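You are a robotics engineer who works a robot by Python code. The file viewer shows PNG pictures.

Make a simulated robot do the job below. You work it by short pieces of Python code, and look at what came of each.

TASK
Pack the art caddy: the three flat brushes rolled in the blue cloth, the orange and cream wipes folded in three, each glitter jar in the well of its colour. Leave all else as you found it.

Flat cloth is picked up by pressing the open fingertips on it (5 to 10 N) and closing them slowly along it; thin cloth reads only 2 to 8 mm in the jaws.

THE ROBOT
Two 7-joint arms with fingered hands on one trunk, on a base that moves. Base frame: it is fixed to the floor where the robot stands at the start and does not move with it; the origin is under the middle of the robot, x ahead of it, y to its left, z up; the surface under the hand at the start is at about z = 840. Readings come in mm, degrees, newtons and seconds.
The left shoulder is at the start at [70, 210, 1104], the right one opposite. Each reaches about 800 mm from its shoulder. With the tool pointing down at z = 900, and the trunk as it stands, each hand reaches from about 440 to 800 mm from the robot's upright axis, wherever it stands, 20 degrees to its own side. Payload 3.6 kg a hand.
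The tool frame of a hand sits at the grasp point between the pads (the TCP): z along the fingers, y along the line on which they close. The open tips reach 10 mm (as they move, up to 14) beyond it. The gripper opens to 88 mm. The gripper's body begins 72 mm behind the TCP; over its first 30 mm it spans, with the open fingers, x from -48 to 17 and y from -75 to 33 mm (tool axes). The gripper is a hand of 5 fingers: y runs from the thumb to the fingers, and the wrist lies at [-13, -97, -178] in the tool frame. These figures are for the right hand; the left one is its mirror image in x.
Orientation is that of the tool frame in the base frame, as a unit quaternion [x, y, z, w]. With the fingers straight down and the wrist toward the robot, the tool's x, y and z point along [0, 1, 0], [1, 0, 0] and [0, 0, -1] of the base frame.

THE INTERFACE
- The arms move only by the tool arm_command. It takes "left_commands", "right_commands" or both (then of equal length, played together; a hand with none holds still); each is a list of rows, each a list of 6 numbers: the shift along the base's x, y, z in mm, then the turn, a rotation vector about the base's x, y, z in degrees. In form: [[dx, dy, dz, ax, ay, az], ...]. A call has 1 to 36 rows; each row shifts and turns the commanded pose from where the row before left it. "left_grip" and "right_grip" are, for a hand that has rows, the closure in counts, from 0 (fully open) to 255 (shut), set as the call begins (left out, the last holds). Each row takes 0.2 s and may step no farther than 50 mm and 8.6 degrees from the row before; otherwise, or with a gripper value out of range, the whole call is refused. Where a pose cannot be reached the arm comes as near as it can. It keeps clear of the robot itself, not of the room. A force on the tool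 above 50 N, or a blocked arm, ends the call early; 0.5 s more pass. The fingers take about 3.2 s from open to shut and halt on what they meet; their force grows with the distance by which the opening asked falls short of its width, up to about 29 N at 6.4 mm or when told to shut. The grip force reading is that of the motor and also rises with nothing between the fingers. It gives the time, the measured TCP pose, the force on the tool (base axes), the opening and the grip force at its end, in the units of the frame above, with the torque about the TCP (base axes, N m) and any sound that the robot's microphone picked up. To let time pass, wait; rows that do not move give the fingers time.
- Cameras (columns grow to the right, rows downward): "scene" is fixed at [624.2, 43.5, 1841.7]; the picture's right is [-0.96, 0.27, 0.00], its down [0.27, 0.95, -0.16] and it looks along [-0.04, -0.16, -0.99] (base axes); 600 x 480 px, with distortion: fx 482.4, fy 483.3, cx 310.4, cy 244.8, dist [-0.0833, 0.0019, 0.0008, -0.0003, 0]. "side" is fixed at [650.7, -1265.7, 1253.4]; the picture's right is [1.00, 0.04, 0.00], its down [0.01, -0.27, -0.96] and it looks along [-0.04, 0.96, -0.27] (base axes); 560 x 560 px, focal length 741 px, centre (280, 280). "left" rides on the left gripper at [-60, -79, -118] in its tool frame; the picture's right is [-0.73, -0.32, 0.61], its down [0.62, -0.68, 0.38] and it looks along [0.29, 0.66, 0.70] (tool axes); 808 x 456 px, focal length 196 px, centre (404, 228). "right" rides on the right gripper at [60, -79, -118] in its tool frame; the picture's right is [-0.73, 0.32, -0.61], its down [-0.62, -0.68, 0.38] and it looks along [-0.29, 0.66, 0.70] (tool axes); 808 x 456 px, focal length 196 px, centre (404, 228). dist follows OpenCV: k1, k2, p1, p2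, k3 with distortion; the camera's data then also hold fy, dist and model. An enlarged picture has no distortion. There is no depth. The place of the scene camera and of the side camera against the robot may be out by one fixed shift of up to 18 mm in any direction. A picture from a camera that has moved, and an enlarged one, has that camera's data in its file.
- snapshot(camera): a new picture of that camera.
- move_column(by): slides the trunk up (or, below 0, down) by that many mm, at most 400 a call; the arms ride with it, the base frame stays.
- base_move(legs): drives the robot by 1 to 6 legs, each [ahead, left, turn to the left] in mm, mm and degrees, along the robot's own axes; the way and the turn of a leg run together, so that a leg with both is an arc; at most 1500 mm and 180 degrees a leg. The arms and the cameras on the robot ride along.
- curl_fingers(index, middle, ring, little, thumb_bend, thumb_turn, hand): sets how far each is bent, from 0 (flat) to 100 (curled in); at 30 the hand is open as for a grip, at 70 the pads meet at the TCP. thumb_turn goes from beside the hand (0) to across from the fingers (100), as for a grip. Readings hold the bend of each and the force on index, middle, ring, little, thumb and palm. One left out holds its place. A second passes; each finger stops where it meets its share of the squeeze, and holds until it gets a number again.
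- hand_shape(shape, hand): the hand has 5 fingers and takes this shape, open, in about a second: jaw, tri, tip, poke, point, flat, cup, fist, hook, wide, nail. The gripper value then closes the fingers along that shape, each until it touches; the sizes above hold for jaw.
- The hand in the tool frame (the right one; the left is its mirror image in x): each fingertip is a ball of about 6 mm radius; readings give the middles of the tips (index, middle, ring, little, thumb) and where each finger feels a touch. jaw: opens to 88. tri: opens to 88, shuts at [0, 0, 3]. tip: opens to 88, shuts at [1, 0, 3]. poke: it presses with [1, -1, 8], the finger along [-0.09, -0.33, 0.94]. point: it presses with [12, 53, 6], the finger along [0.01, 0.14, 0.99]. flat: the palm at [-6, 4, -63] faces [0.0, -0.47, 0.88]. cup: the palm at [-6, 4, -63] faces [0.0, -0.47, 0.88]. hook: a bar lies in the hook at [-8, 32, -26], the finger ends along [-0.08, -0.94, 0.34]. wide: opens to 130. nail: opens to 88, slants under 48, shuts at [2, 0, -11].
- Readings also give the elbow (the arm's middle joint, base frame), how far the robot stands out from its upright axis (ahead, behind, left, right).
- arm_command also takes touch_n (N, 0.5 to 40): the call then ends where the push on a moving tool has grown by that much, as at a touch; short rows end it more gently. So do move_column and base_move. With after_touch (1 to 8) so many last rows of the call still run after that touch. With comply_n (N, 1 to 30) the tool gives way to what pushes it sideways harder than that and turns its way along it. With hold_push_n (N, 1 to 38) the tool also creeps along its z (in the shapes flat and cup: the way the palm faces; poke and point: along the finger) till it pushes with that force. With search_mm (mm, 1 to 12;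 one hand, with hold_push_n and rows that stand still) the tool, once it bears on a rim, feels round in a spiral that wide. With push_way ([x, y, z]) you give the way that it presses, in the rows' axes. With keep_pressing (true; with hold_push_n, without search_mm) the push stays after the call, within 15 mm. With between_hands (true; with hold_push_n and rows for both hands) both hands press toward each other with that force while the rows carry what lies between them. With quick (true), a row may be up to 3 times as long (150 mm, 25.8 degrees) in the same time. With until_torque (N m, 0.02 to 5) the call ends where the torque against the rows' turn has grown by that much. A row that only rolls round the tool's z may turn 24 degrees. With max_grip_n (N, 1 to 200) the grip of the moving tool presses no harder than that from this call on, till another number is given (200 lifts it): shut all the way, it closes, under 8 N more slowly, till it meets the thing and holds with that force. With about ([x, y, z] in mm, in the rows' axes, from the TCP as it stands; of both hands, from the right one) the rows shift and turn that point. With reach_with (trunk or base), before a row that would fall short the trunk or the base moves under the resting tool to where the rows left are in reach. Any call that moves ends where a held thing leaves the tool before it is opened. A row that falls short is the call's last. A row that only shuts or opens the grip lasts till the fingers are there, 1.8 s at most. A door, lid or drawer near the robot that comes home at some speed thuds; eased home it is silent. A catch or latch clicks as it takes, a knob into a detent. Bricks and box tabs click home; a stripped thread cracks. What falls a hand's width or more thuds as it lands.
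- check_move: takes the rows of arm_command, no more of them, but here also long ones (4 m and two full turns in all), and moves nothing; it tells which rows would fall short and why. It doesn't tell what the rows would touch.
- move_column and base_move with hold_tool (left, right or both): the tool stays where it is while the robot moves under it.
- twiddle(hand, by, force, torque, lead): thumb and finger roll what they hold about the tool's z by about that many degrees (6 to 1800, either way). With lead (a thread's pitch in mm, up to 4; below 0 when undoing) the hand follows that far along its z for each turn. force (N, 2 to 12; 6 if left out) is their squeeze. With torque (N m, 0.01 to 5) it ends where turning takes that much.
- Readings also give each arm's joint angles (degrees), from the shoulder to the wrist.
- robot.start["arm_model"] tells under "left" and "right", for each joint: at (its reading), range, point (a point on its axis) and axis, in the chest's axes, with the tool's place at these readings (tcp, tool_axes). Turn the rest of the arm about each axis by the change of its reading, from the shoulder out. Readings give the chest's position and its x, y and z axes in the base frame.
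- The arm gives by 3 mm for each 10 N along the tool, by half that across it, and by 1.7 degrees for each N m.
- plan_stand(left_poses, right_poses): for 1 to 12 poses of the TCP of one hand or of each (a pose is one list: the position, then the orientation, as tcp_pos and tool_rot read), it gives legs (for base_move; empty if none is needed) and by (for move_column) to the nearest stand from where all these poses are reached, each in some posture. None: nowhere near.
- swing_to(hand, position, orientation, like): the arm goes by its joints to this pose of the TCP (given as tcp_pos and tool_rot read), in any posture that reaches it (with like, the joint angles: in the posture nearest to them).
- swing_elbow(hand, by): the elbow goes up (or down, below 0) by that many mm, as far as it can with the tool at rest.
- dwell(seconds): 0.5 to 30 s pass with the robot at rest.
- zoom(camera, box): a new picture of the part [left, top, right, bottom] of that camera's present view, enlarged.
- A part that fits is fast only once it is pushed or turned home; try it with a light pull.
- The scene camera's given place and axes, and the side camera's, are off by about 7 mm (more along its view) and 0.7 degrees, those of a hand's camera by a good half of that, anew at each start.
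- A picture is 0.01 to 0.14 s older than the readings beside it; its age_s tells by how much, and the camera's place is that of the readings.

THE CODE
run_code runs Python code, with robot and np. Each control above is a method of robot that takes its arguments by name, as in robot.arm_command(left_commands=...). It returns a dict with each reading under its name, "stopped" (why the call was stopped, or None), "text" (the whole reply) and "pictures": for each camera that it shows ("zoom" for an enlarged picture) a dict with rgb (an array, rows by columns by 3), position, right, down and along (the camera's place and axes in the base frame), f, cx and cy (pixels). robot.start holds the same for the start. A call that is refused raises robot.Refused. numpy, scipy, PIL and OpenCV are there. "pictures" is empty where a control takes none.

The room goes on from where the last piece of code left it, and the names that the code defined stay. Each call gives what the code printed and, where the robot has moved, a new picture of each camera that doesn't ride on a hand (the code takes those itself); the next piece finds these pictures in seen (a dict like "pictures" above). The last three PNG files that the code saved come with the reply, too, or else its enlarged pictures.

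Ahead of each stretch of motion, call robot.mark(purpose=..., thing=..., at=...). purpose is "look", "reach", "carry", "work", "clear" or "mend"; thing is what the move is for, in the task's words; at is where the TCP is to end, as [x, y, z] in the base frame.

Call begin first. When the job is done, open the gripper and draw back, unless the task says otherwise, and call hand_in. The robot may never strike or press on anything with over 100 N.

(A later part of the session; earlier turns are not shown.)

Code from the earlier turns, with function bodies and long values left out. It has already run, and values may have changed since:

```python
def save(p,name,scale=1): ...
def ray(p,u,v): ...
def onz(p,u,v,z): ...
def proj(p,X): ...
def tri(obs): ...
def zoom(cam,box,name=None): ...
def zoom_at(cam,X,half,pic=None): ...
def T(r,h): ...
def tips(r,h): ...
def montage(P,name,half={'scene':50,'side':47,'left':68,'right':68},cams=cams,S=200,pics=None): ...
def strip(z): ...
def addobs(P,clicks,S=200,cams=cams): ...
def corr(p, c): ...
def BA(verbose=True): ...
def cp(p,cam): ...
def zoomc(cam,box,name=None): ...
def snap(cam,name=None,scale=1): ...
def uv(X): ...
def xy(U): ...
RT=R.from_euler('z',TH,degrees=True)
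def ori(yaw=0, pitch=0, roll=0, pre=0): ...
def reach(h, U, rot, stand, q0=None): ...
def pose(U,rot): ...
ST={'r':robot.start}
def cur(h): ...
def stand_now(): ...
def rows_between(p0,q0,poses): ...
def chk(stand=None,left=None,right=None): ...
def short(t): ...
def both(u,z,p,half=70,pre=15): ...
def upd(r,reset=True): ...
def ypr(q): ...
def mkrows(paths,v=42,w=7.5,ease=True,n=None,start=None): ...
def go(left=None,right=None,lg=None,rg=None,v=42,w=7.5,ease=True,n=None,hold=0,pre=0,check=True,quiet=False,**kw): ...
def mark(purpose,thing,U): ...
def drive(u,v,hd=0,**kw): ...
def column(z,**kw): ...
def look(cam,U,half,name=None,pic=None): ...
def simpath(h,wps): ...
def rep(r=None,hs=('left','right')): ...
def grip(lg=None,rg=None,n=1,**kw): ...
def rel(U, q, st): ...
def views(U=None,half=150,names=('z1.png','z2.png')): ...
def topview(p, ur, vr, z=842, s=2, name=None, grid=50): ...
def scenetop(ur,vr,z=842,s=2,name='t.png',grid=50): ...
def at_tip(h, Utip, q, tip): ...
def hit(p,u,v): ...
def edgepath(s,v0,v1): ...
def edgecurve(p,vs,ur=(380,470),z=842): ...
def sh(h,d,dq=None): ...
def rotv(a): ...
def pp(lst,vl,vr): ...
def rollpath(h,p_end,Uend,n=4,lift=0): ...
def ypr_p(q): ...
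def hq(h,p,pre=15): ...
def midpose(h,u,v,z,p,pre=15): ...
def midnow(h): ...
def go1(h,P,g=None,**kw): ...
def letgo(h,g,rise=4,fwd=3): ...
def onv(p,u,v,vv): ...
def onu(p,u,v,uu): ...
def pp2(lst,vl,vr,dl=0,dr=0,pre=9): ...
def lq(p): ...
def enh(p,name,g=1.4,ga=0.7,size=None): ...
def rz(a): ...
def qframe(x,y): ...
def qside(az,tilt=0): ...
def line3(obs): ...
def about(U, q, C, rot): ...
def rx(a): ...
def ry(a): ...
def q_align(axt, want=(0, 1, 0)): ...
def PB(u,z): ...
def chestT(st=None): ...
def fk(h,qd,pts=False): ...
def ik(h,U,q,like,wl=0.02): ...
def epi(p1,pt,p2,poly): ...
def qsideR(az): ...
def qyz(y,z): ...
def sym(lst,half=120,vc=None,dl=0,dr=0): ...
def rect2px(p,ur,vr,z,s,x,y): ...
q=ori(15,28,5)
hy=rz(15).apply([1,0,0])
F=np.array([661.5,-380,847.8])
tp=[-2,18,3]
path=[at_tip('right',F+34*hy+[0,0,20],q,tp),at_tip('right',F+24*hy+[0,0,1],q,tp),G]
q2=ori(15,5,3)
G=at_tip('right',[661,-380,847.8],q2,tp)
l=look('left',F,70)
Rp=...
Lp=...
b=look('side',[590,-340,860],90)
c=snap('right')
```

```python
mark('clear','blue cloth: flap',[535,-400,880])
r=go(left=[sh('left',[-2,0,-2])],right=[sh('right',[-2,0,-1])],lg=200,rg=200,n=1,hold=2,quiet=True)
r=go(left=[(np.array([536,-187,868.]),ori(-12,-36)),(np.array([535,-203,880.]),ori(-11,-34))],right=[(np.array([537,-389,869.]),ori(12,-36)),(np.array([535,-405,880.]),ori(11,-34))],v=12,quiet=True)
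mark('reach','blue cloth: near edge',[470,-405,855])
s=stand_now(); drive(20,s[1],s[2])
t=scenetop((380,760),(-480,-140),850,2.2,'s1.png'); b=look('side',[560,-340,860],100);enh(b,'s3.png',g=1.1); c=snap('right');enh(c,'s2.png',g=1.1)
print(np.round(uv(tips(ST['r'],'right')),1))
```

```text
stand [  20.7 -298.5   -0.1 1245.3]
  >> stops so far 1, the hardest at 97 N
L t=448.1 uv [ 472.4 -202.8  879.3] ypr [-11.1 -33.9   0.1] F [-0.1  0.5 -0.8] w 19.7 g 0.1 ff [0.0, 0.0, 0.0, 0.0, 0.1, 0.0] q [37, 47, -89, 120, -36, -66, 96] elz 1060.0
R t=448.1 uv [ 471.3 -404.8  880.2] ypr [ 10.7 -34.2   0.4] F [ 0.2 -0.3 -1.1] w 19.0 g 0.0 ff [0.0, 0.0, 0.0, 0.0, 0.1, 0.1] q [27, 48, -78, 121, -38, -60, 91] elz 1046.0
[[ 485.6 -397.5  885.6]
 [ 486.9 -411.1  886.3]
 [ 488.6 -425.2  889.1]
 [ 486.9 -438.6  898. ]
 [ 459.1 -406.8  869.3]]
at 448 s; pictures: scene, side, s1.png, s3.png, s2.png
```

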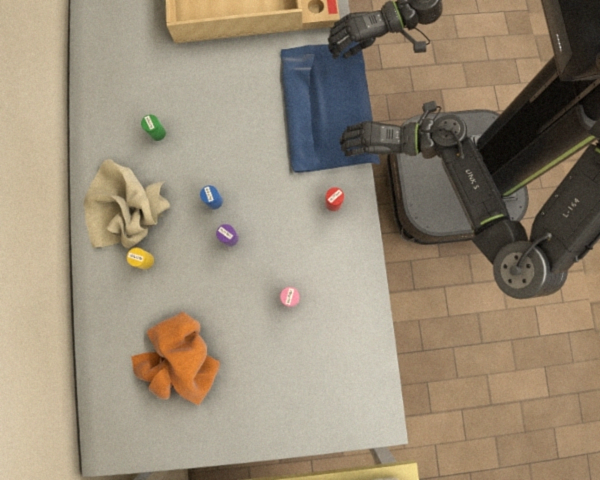

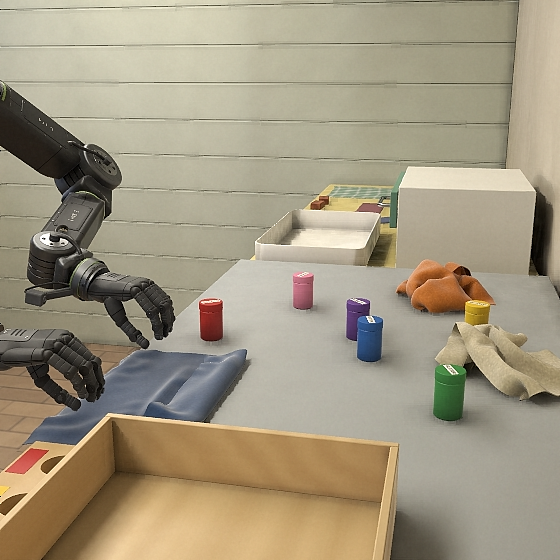

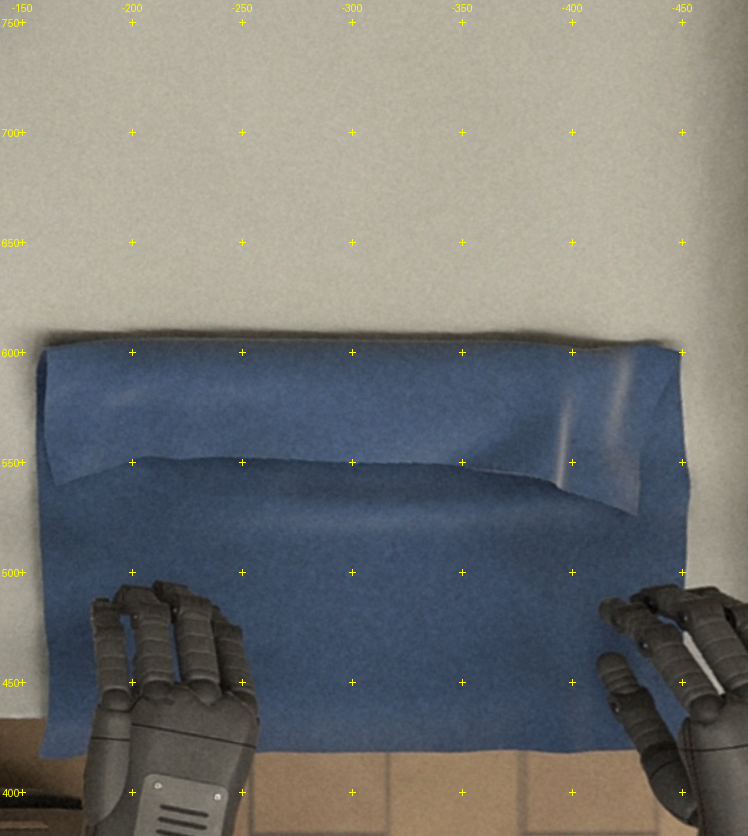

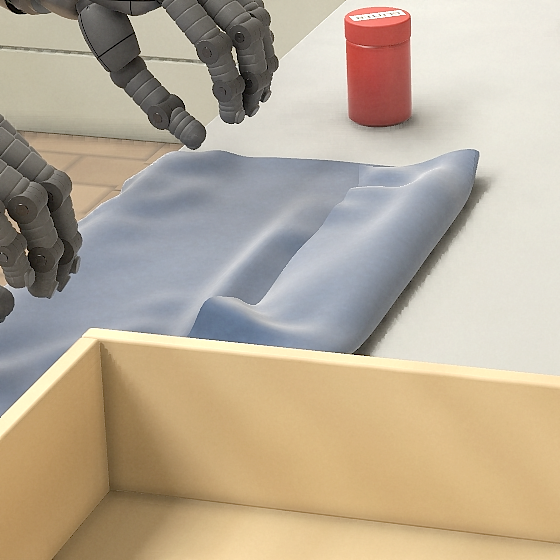

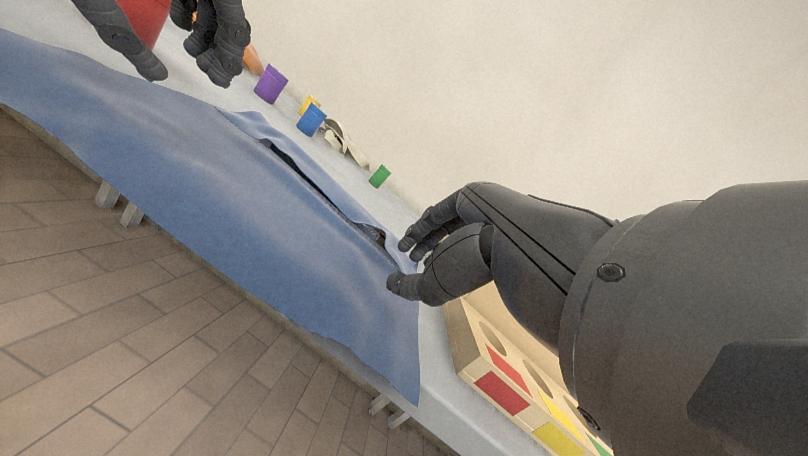

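```python
mark('work','blue cloth: draw the near edge over the table edge',[458,-405,858])
r=go(left=[sh('left',[0,0,-19])],right=[sh('right',[0,0,-19.5])],v=12,quiet=True)
r=go(left=[sh('left',[-13,0,0])],right=[sh('right',[-13,0,0])],v=4,pre=3,hold_push_n=5,push_way=[0,0,-1])
t=scenetop((380,760),(-480,-140),843,2.2,'s1.png'); c=snap('right');enh(c,'s2.png',g=1.1); l=snap('left');enh(l,'s3.png',g=1.1)
print(np.round(uv(tips(ST['r'],'right')),1)[4],np.round(uv(tips(ST['r'],'left')),1)[4])
```

```text
>> left_touch [None, None, None, None, [-2.2, -14.8, 9.7]]
  >> right_touch [None, None, None, None, [2.7, -14.9, 10.3]]
  >> stops so far 1, the hardest at 97 N
L t=451.5 uv [ 460.2 -202.6  856.7] ypr [-11.1 -34.    0.1] F [1.9 0.7 6. ] w 19.7 g 0.0 ff [0.0, 0.1, 0.0, 0.1, 1.5, 0.1] q [33, 46, -90, 117, -41, -65, 98] elz 1049.0
R t=451.5 uv [ 459.5 -404.9  857.2] ypr [ 10.7 -34.3   0.3] F [ 2.  -0.5  6.3] w 19.0 g 0.1 ff [0.1, 0.0, 0.0, 0.0, 1.6, 0.0] q [24, 47, -78, 118, -43, -60, 94] elz 1037.0
[ 450.5 -406.6  848.6] [ 450.3 -200.4  847.7]
at 451 s; pictures: scene, side, s1.png, s2.png, s3.png
```

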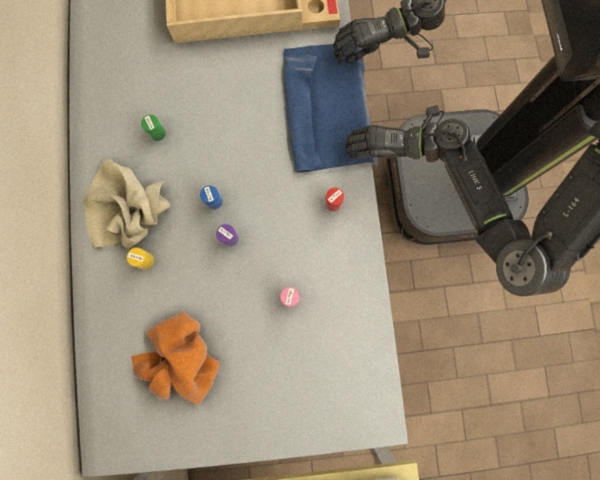

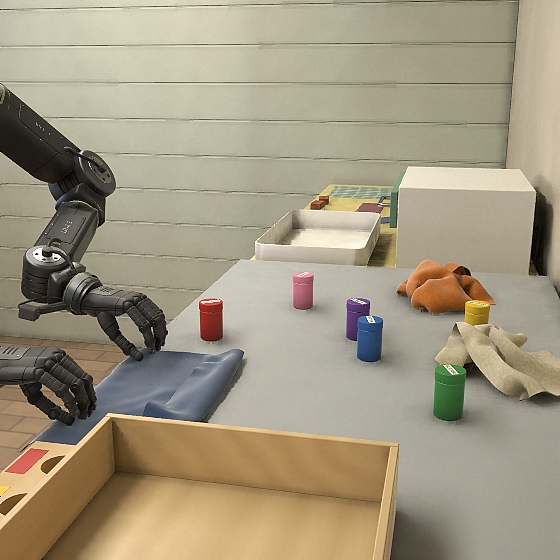

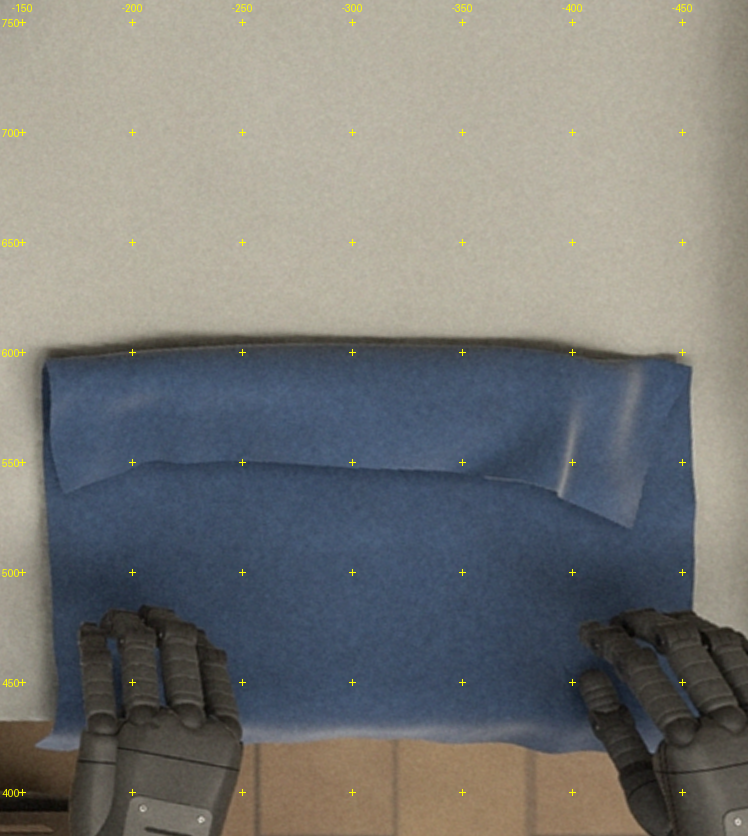

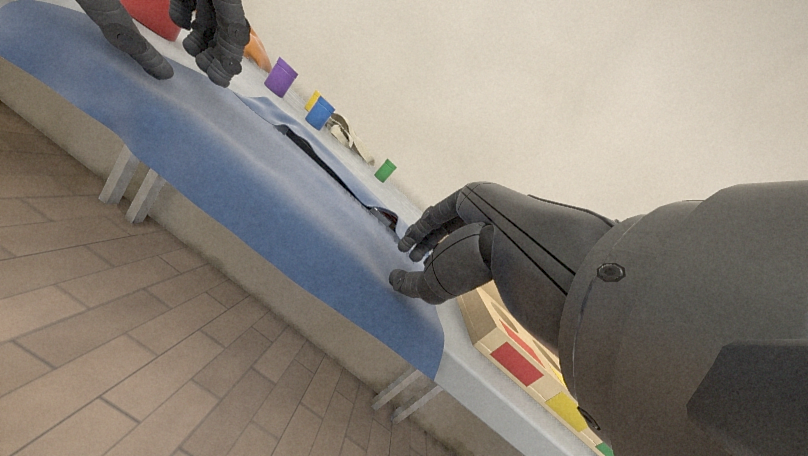

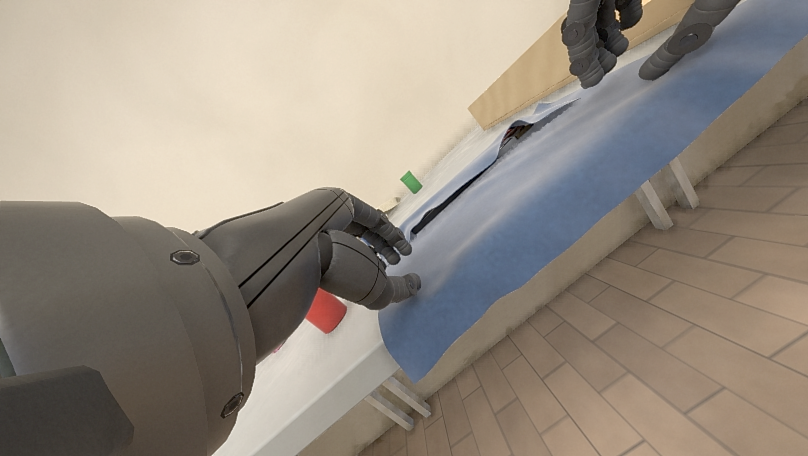

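```python
qe={'left':ori(-10,-88,0,-3),'right':ori(10,-88,0,3)}
VL,VR=-205,-405
th=[0,-30,3]
def TH(h,u,z,q=None): return at_tip(h,[u,VL if h=='left' else VR,z],qe[h] if q is None else q,th)
mark('reach','blue cloth: near edge',TH('right',420,797)[0])
P_={}
for h,sg in(('left',-1),('right',1)):
    v_=VL if h=='left' else VR
    P_[h]=[(np.array([452,v_,876.]),ori(sg*11,-40)),(np.array([405,v_,868.]),ori(sg*10,-62,0,sg*2)),TH(h,392,806),TH(h,412,797)]
print(short(chk(**P_)))
r=go(**P_,lg=110,rg=110,v=20,w=6,hold=2)
for h in('left','right'): print(np.round(uv(tips(ST['r'],h)),1)[[0,1,4]])
c=look('right',[420,-300,825],230);enh(c,'s2.png',g=1.2); l=look('left',[420,-310,825],230);enh(l,'s3.png',g=1.2); t=scenetop((380,640),(-480,-140),820,2.2,'s1.png')
```

```text
Traceback (most recent call last):
  File "code160", line 10, in <module>
    print(short(chk(**P_)))
                ~~~^^^^^^
  File "code11", line 13, in chk
    s0=stand_now(); s=s0 if stand is None else np.array(stand,float)
  File "code11", line 6, in stand_now
    b=ST['r']['robot x, y, heading']; U=uv([b[0],b[1],0]); return np.array([U[0],U[1],b[2]-TH,ST['r']['chest position'][2]])
                                                                                      ~~~~^~~
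TypeError: unsupported operand type(s) for -: 'float' and 'function'
at 451 s; pictures: none, as the robot has not moved
```

```python
thumb_at=TH
TH=float(RT.as_euler('zyx',degrees=True)[0]); print(TH,stand_now())
print(short(chk(**P_)))
r=go(**P_,lg=110,rg=110,v=20,w=6,hold=2)
for h in('left','right'): print(np.round(uv(tips(ST['r'],h)),1)[[0,1,4]])
c=look('right',[420,-300,825],230);enh(c,'s2.png',g=1.2); l=look('left',[420,-310,825],230);enh(l,'s3.png',g=1.2); t=scenetop((380,640),(-480,-140),820,2.2,'s1.png')
```

```text
-10.2 [  20.8 -298.4   -0.1 1245.5]
every row is in reach
  >> left_mean force [-2.87, 0.37, 0.37]
  >> right_mean force [-2.24, -0.71, -1.32]
  >> stops so far 1, the hardest at 97 N
L t=454.4 uv [ 408.8 -207.2  825.1] ypr [-63.1 -86.3  52.8] F [-2.9 -0.   0.6] w 49.3 g 0.0 ff [0.0, 0.1, 0.0, 0.0, 0.1, 0.1] q [-4, 17, -50, 66, -143, -81, 152] elz 946.0
R t=454.4 uv [ 408.4 -404.   824.5] ypr [ 63.9 -86.3 -54. ] F [-2.5 -0.9 -0.8] w 51.3 g 0.1 ff [0.1, 0.0, 0.0, 0.1, 0.0, 0.1] q [-5, 19, -48, 66, -143, -81, 153] elz 948.0
[[ 412.4 -215.1  856.1]
 [ 415.  -200.   856. ]
 [ 409.3 -205.4  792.8]]
[[ 412.7 -395.8  854.6]
 [ 413.4 -410.4  855. ]
 [ 410.7 -405.6  792.5]]
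at 454 s; pictures: scene, side, s2.png, s3.png, s1.png
```

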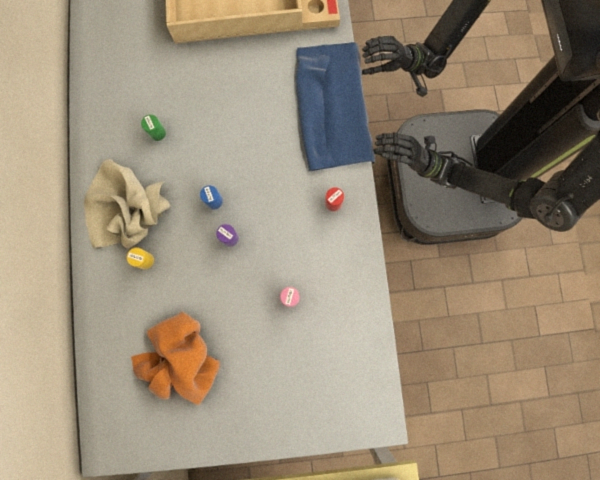

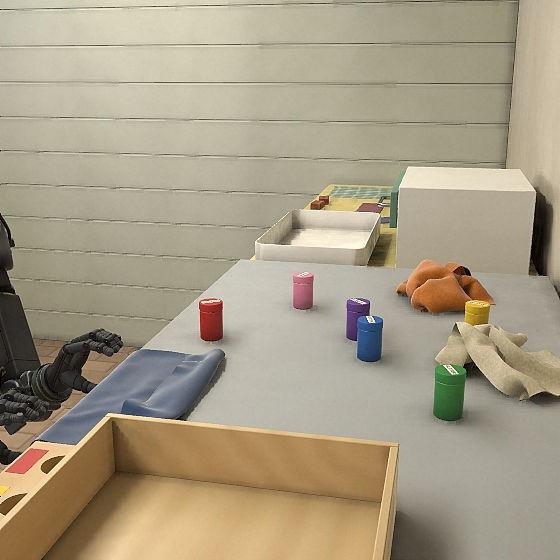

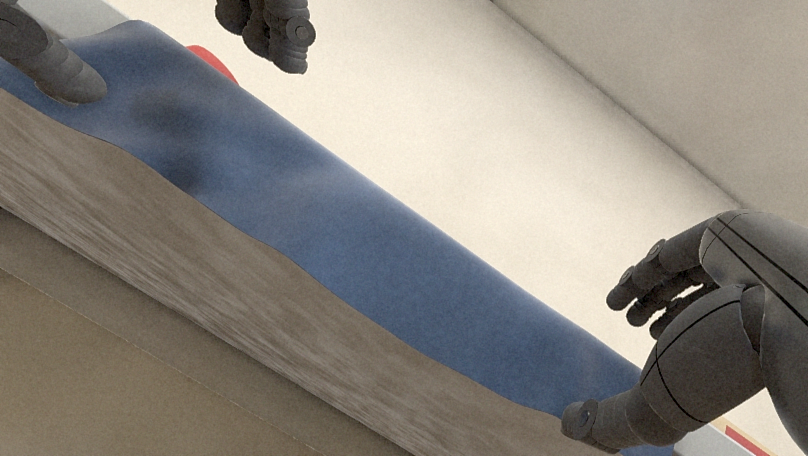

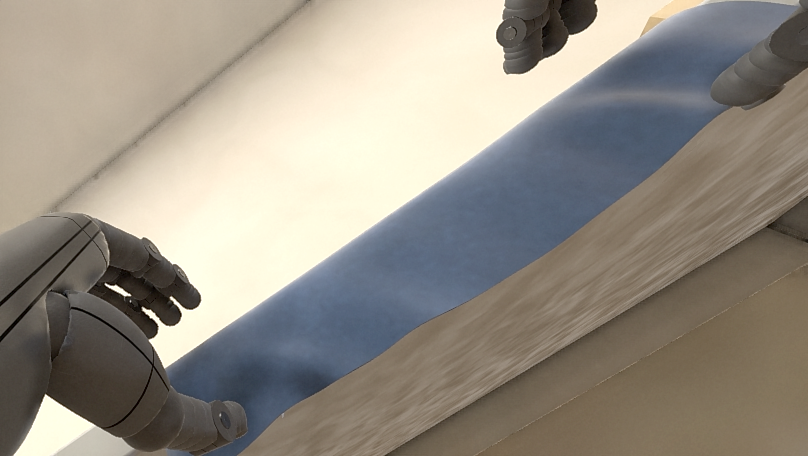

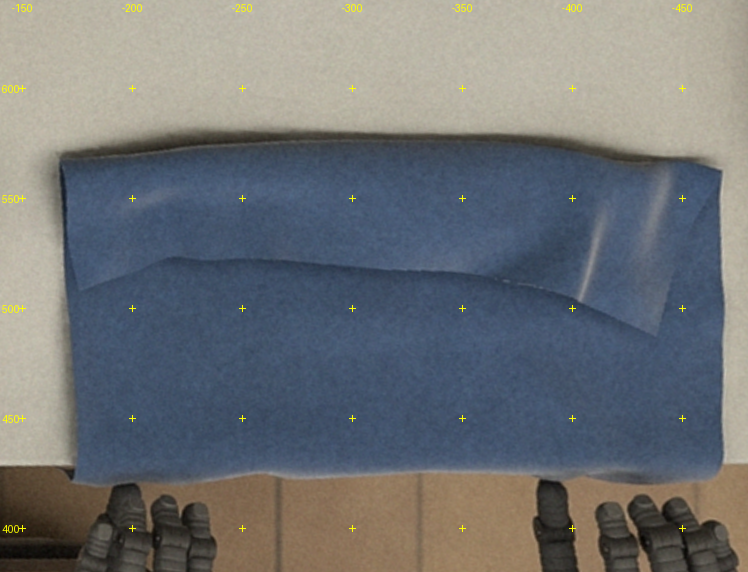

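```python
for pt in [(0,208),(200,330),(415,456)]: print('apron',uv(onz(c,*pt,810)))
for pt in [(390,456),(600,330),(808,205)]: print('apron L',uv(onz(l,*pt,810)))
for pt in [(60,125),(120,148),(200,198),(300,265),(420,350),(540,410)]: print('edge',uv(onu(c,*pt,425)))
for pt in [(245,450),(285,408),(420,325),(550,250),(680,150),(730,108)]: print('edge L',uv(onu(l,*pt,425)))
edge=[(240,456),(285,408),(350,372),(420,325),(470,300),(550,250),(680,150),(730,108)]
for pt in [(120,148),(200,198),(300,265),(420,350),(540,410)]: print(epi(c,pt,l,edge))
```

```text
apron [1028.1  371.4  810. ]
apron [1050.1   65.4  810. ]
apron [1004.4 -342.2  810. ]
apron L [1079.  -267.8  810. ]
apron L [1061.  -673.1  810. ]
apron L [ 1043.7 -1000.6   810. ]
edge [ 454.1 -123.8  785.4]
edge [ 456.7 -138.4  789.8]
edge [ 461.8 -166.7  790.4]
edge [ 468.9 -206.2  789.8]
edge [ 478.4 -258.9  787.6]
edge [ 487.8 -311.1  793.6]
edge L [ 454.  -123.4  786.1]
edge L [ 458.1 -145.9  791.4]
edge L [ 468.9 -206.1  790.3]
edge L [ 477.9 -256.3  787.9]
edge L [ 487.6 -309.7  792.7]
edge L [ 491.4 -330.9  795.5]
(0.05680476167136623, array([ 423.7, -218.4,  789.4]), array([273.8, 420. ]))
(0.0023390928078475563, array([ 436.3, -236.3,  793.9]), array([311. , 393.6]))
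(0.004963738065314851, array([ 417.6, -290.2,  787.5]), array([437.5, 316.2]))
(0.0074593160683075945, array([ 440.4, -336.5,  792.2]), array([526., 265.]))
(0.023207250018524955, array([ 420.5, -391.8,  792. ]), array([692.5, 139.5]))
at 454 s; pictures: none, as the robot has not moved
```

```python
def fing_at(h,u,z,y=37): return at_tip(h,[u,VL if h=='left' else VR,z],qe[h],[0,y,3])
mark('mend','blue cloth: push the overhang back to 25 mm',fing_at('right',467,848)[0])
r=go(left=[fing_at('left',415,856),fing_at('left',432,855),fing_at('left',440,851)],right=[fing_at('right',415,856),fing_at('right',432,855),fing_at('right',440,851)],lg=75,rg=75,v=12,pre=1)
for h in('left','right'): print(np.round(uv(tips(ST['r'],h)),1)[[0,1,4]])
r=go(left=[sh('left',[29,0,0])],right=[sh('right',[29,0,0])],v=6,pre=3,hold_push_n=4,push_way=[0,0,-1])
for h in('left','right'): print(np.round(uv(tips(ST['r'],h)),1)[[0,1,4]])
c=look('right',[420,-300,825],300);enh(c,'s2.png',g=1.2); l=look('left',[420,-310,825],300);enh(l,'s3.png',g=1.2); t=scenetop((380,640),(-480,-140),843,2.2,'s1.png')
```

```text
>> stops so far 1, the hardest at 97 N
L t=456.5 uv [ 435.1 -202.9  812.3] ypr [-64.2 -86.3  54. ] F [-3.4 -0.4  0.3] w 60.2 g 0.1 ff [0.1, 0.0, 0.0, 0.1, 0.0, 0.0] q [-1, 13, -45, 57, -148, -81, 158] elz 942.0
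R t=456.5 uv [ 435.4 -407.5  811.8] ypr [ 62.3 -86.2 -52.4] F [-2.2 -1.  -1.3] w 63.2 g 0.1 ff [0.0, 0.0, 0.1, 0.1, 0.0, 0.0] q [-2, 14, -43, 58, -148, -81, 159] elz 943.0
[[ 437.8 -210.3  849.2]
 [ 440.4 -197.   848.4]
 [ 435.9 -200.8  774.5]]
[[ 439.6 -399.5  848.1]
 [ 441.3 -413.7  848.7]
 [ 437.  -409.7  774.9]]
  >> left_touch [None, None, None, [39.3, 26.5, -39.0], None]
  >> right_touch [None, None, None, [-37.8, 25.3, -34.9], None]
  >> stops so far 1, the hardest at 97 N
L t=459.4 uv [ 461.1 -202.9  809.9] ypr [-66.9 -86.3  56.9] F [-6.1 -0.2  3.1] w 60.9 g 0.0 ff [0.1, 0.1, 0.1, 3.3, 0.0, 0.0] q [4, 11, -45, 50, -147, -82, 160] elz 942.0
R t=459.4 uv [ 459.3 -408.1  810.8] ypr [ 72.2 -85.7 -62.8] F [-11.   -1.6  12.9] w 61.9 g 0.0 ff [0.0, 0.0, 0.0, 0.5, 0.0, 0.1] q [2, 12, -43, 52, -148, -81, 160] elz 943.0
[[ 463.7 -210.3  846.8]
 [ 466.5 -196.7  846.9]
 [ 462.1 -200.8  772.1]]
[[ 463.1 -400.5  846.6]
 [ 464.6 -413.9  847.4]
 [ 461.3 -410.8  773.9]]
at 461 s; pictures: scene, side, s2.png, s3.png, s1.png
```

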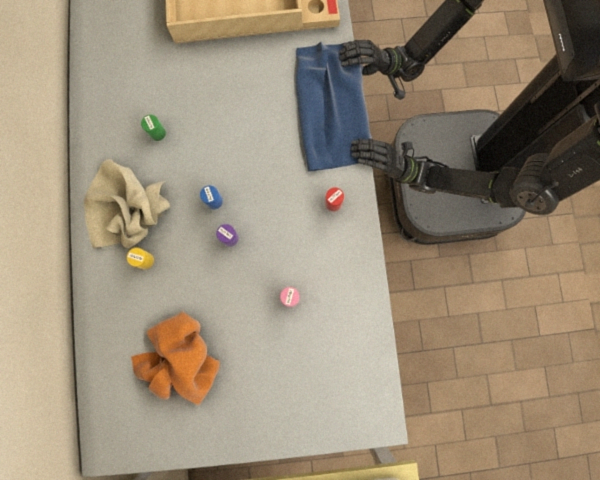

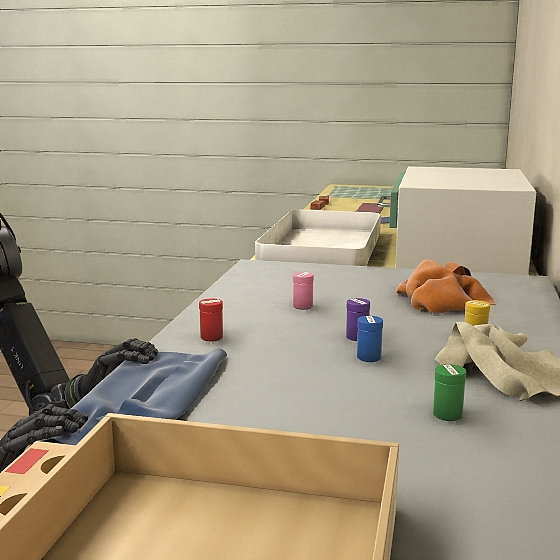

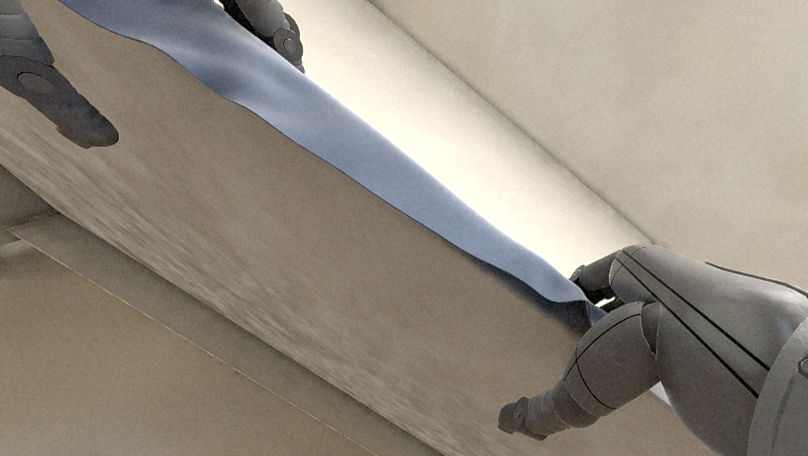

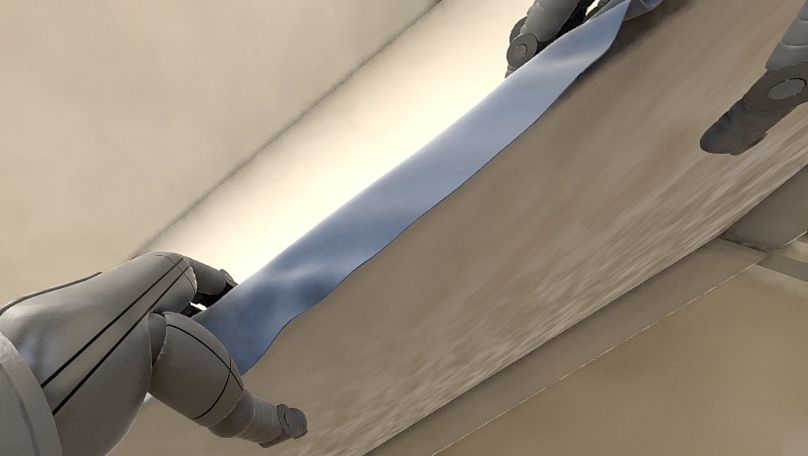

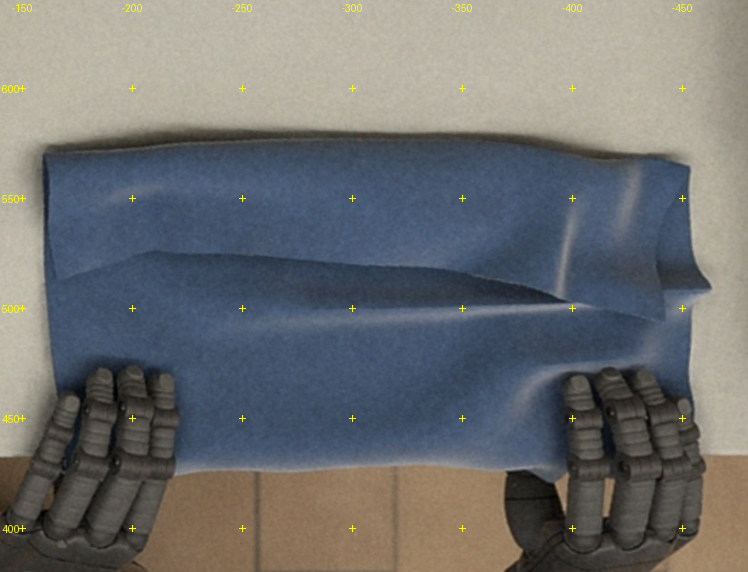

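```python
edge=[(243,372),(265,352),(287,323),(325,298),(355,268),(380,252),(420,215),(470,178),(520,130),(580,72),(608,48),(622,20),(628,0)]
for pt in [(90,28),(150,42),(220,93),(300,146),(400,210),(480,260),(520,280),(555,302),(585,300)]: print(pt,epi(c,pt,l,edge))
for pt in edge[:8]: print(onu(l,*pt,425))
```

```text
(90, 28) (1.1380987034586796, array([ 429.3, -199.4,  793.1]), array([243., 372.]))
(150, 42) (0.04189911449890194, array([ 417. , -228.2,  793.2]), array([285.9, 324.4]))
(220, 93) (0.006694087374657071, array([ 418.4, -250.7,  794.5]), array([332.5, 290.5]))
(300, 146) (0.008248490070904382, array([ 419.2, -278.2,  797.4]), array([388. , 244.6]))
(400, 210) (0.014351405690484254, array([ 416.1, -319.9,  799. ]), array([482.5, 166. ]))
(480, 260) (0.00018282827373404138, array([ 422.2, -353.4,  808.5]), array([535. , 115.5]))
(520, 280) (0.011507425596334752, array([ 416.8, -372.7,  808.6]), array([588.4,  64.8]))
(555, 302) (0.06713003077793621, array([ 421.4, -392.1,  815.1]), array([610.8,  42.4]))
(585, 300) (0.25783256495873746, array([ 414.5, -402.8,  821.2]), array([628.,   0.]))
[ 425.  -200.9  791.8]
[ 425.  -213.5  793.6]
[ 425.  -228.   799.1]
[ 425.  -247.3  798.2]
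[ 425.  -264.8  801.7]
[ 425.  -276.5  800.9]
[ 425.  -298.4  804.3]
[ 425.  -321.7  804.6]
at 461 s; pictures: none, as the robot has not moved
```

```python
ql=ori(-10,-72,0,-3)
def LF(u,z): return at_tip('left',[u,VL,z],ql,[0,37,3])
r=go(left=[sh('left',[-3,0,10]),LF(446,859),LF(440,852)],right=[sh('right',[-3,0,10]),fing_at('right',435,859),fing_at('right',414,859)],v=11,w=5)
print(np.round(uv(tips(ST['r'],'left')),1))
r=go(left=[sh('left',[29,0,0])],v=6,pre=3,hold_push_n=4,push_way=[0,0,-1])
print(np.round(uv(tips(ST['r'],'left')),1))
c=look('right',[420,-300,825],300);enh(c,'s2.png',g=1.2); l=look('left',[420,-310,825],300);enh(l,'s3.png',g=1.2); t=scenetop((380,640),(-480,-140),843,2.2,'s1.png')
```

```text
>> stops so far 1, the hardest at 97 N
L t=462.8 uv [ 429.6 -200.9  816.4] ypr [-19.1 -71.7   8.5] F [-1.7  0.1  0.3] w 60.9 g 0.1 ff [0.0, 0.0, 0.1, 0.1, 0.0, 0.0] q [-10, 22, -44, 81, -135, -58, 146] elz 954.0
R t=462.8 uv [ 415.  -407.3  818.3] ypr [ 55.4 -86.7 -44.8] F [-1.8 -0.8 -1.4] w 62.2 g 0.0 ff [0.0, 0.1, 0.0, 0.0, 0.1, 0.0] q [-5, 16, -44, 63, -148, -80, 158] elz 945.0
[[ 442.1 -210.   850.8]
 [ 444.9 -196.3  850.8]
 [ 445.6 -181.8  852.3]
 [ 437.5 -167.9  853.8]
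 [ 420.2 -197.1  779.9]]
  >> stops so far 1, the hardest at 97 N
L t=465.5 uv [ 458.  -201.1  810.7] ypr [-19.2 -71.8   8.7] F [-3.1 -0.2  2.9] w 62.2 g 0.1 ff [0.1, 0.1, 0.1, 0.1, 0.0, 0.0] q [-5, 20, -45, 76, -134, -58, 148] elz 951.0
[[ 470.8 -210.3  845.7]
 [ 474.  -195.4  846. ]
 [ 474.  -181.9  846.6]
 [ 465.7 -168.3  850.3]
 [ 448.7 -197.3  774.2]]
at 466 s; pictures: scene, side, s2.png, s3.png, s1.png
```

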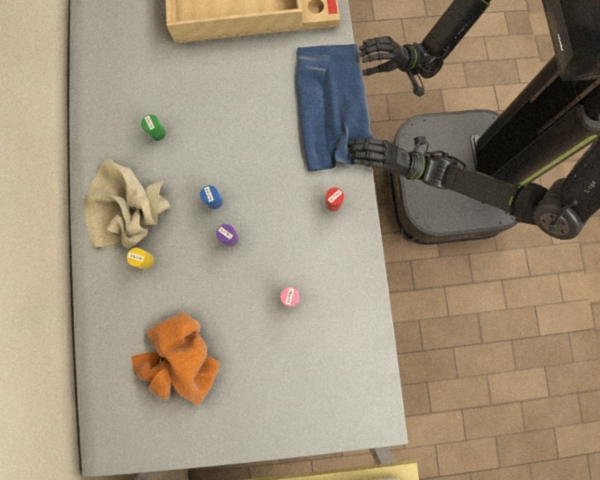

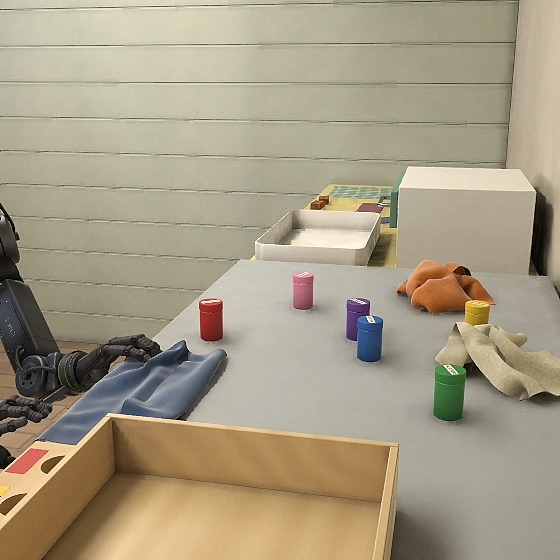

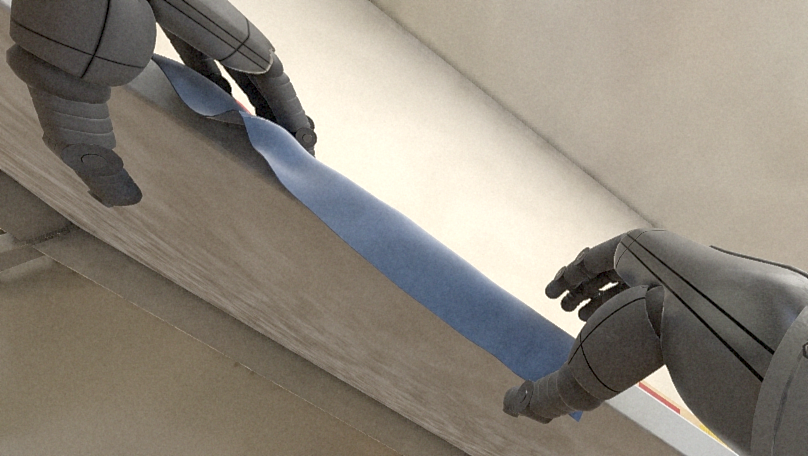

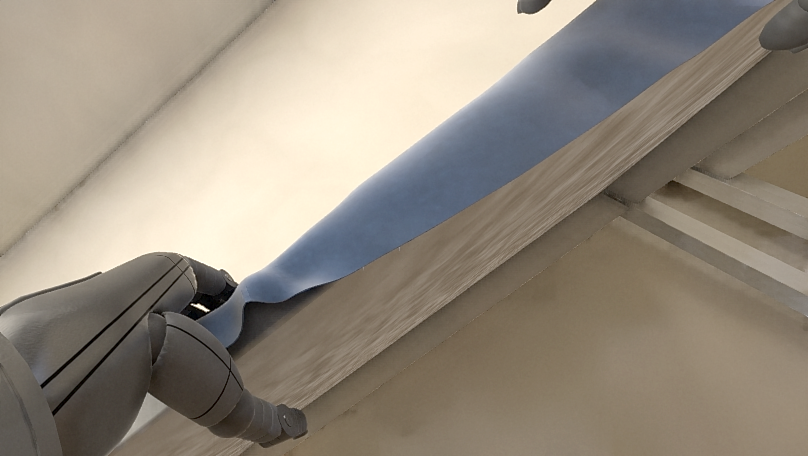

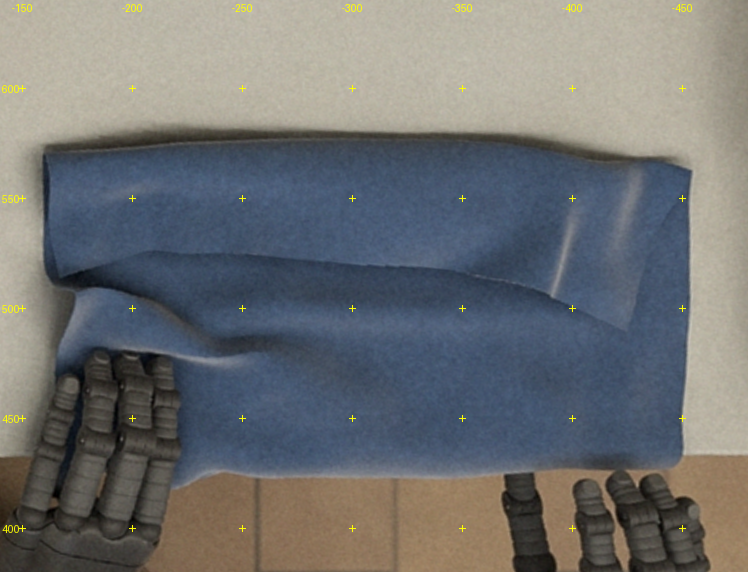

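```python
c2=zoomc('right',[330,230,450,320]);enh(c2,'s2.png',g=1.3); l2=look('left',[425,-400,800],70);enh(l2,'s3.png',g=1.3)
edge=[(330,283),(400,246),(480,200),(560,150),(620,110),(680,68),(720,40),(775,0)]
for pt in [(340,238),(400,287),(450,328),(490,355),(520,378)]: print(pt,epi(c,pt,l,edge),onu(c,*pt,425))
print(np.round(uv(tips(ST['r'],'right')),1))
```

```text
(340, 238) (0.0028845760421702506, array([ 397.7, -303.4,  793.2]), array([500. , 187.5])) [ 425.  -286.8  806.2]
(400, 287) (0.008421440775132296, array([ 405.6, -332.7,  793.1]), array([569., 144.])) [ 425.  -326.4  801.7]
(450, 328) (0.02003147742059847, array([ 420.3, -360.8,  795.8]), array([602., 122.])) [ 425.  -360.4  797.7]
(490, 355) (0.006921689838689129, array([ 416. , -385.5,  793.5]), array([688. ,  62.4])) [ 425.  -386.5  797.2]
(520, 378) (0.022178784247758015, array([ 422.1, -406.8,  794.4]), array([722.8,  38. ])) [ 425.  -407.5  795.5]
[[ 417.2 -400.6  855.1]
 [ 420.  -414.   855.7]
 [ 420.3 -428.1  856.4]
 [ 411.5 -441.5  856.9]
 [ 416.4 -408.9  781.5]]
at 466 s; pictures: s2.png, s3.png
```

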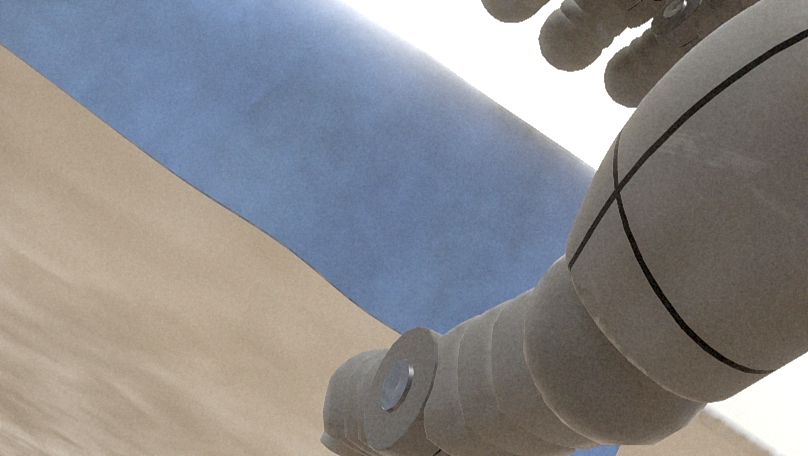

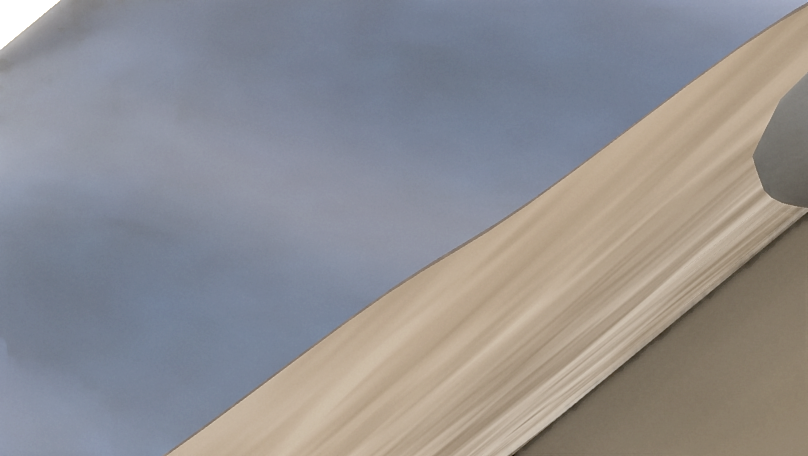

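```python
def thumb_path(h,pts,q):
    tt=np.array(ST['r'][h+'_fingertips'][4],float); v_=uv(tips(ST['r'],h))[4][1]
    return [at_tip(h,[u,v_,z],q,tt) for u,z in pts]
mark('reach','blue cloth: near edge',[408,-407,850])
pts=[(430,782),(437,785),(436.5,792),(424.5,796.5),(413,806),(407,816)]
r=go(right=thumb_path('right',pts,qe['right']),v=6,hold=1)
print(np.round(uv(tips(ST['r'],'right')),1))
c2=look('right',[410,-400,830],130);enh(c2,'s2.png',g=1.3); l2=look('left',[415,-380,820],90);enh(l2,'s3.png',g=1.3); t=scenetop((360,560),(-480,-280),830,3.5,'s1.png')
```

```text
>> stops so far 1, the hardest at 97 N
R t=469.1 uv [ 404.7 -407.1  853.8] ypr [ 67.2 -86.5 -57.2] F [-1.4 -1.1 -1.3] w 62.2 g 0.1 ff [0.0, 0.0, 0.0, 0.1, 0.0, 0.0] q [-10, 20, -42, 77, -147, -74, 152] elz 952.0
[[ 406.9 -400.2  890.4]
 [ 409.7 -413.6  891.2]
 [ 409.9 -427.7  892. ]
 [ 401.  -441.   892.6]
 [ 406.7 -409.1  816.9]]
at 469 s; pictures: scene, side, s2.png, s3.png, s1.png
```

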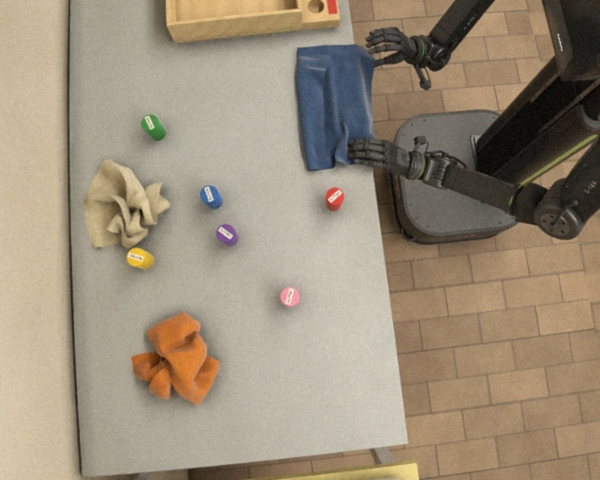

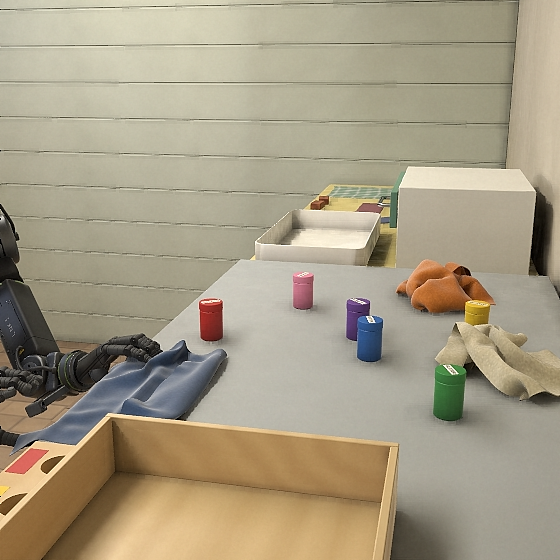

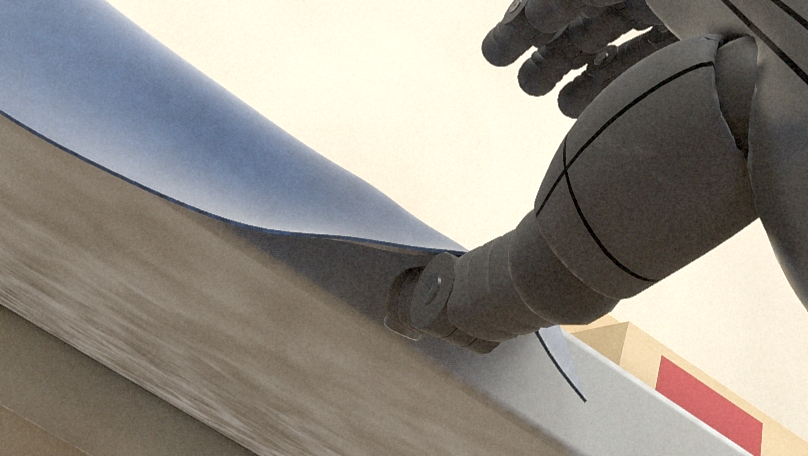

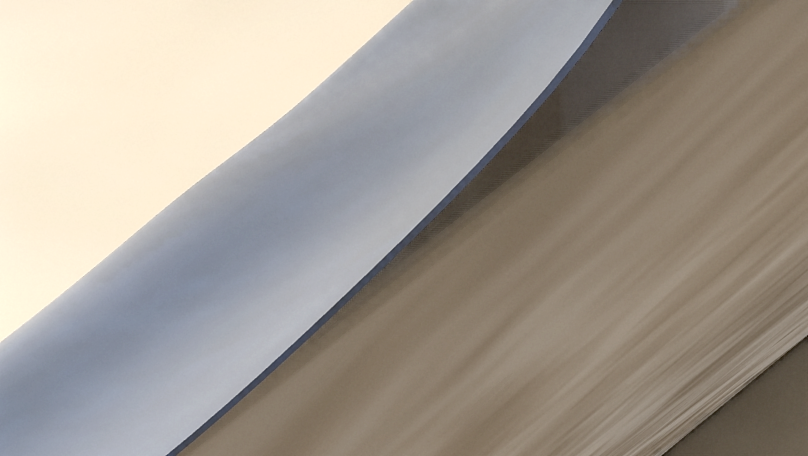

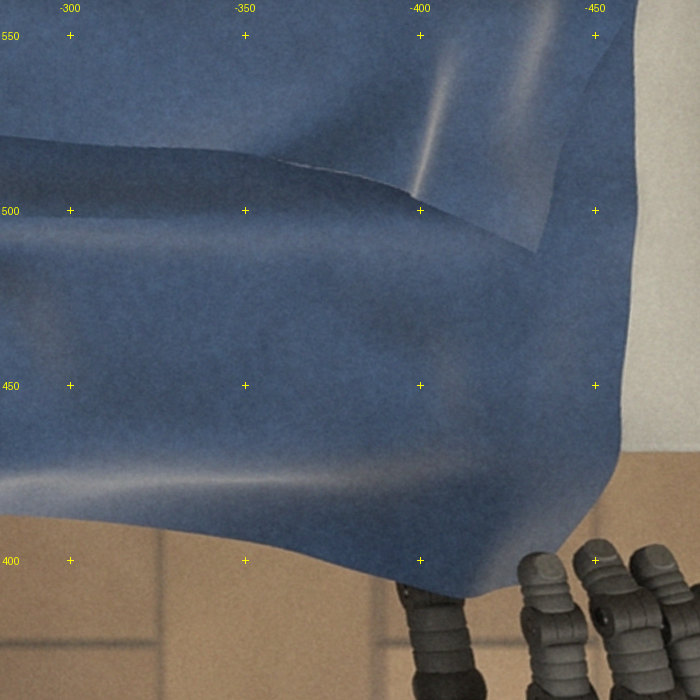

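```python
tl=np.array([0,-37.5,3.])
Lp=[sh('left',[-2,0,10]),LF(445,858),at_tip('left',[414,VL,779],qe['left'],tl)]
Rp=[sh('right',[0,0,-3]),sh('right',[0,0,-9]),sh('right',[0,0,-14])]
r=go(left=Lp,right=Rp,rg=205,n=9)
r=grip(rg=255,n=6,max_grip_n=7)
c2=look('right',[410,-400,830],130);enh(c2,'s1.png',g=1.3);c=look('right',[420,-230,810],90);enh(c,'s2.png',g=1.3); l=look('left',[420,-230,810],130);enh(l,'s3.png',g=1.3)
print(np.round(uv(tips(ST['r'],'left')),1))
```

```text
>> stops so far 1, the hardest at 97 N
L t=471.6 uv [ 412.3 -207.2  815.9] ypr [-65.8 -86.4  55.7] F [-2.8  0.2  1. ] w 61.5 g 0.0 ff [0.1, 0.1, 0.1, 0.1, 0.0, 0.0] q [-5, 14, -44, 61, -148, -81, 156] elz 942.0
R t=471.6 uv [ 404.4 -407.   839.5] ypr [ 67.5 -86.6 -57.5] F [-2.4 -1.  -0.7] w 16.0 g 0.1 ff [0.0, 0.0, 0.0, 0.0, 0.0, 0.0] q [-9, 19, -43, 72, -147, -77, 154] elz 950.0
  >> left_mean force [-2.8, 0.66, 1.04]
  >> right_mean force [-2.1, -0.55, -0.86]
  >> stops so far 1, the hardest at 97 N
R t=473.5 uv [ 404.4 -407.   839.4] ypr [ 67.2 -86.5 -57.2] F [-2.  -1.1 -1. ] w 0.0 g 7.2 ff [0.0, 0.1, 0.0, 0.0, 0.0, 0.0] q [-9, 19, -43, 72, -147, -77, 154] elz 950.0
[[ 416.4 -214.5  850.8]
 [ 418.5 -201.1  853.2]
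 [ 418.3 -186.1  853.7]
 [ 408.8 -172.2  854.6]
 [ 413.4 -205.   777.9]]
at 474 s; pictures: scene, side, s1.png, s2.png, s3.png
```

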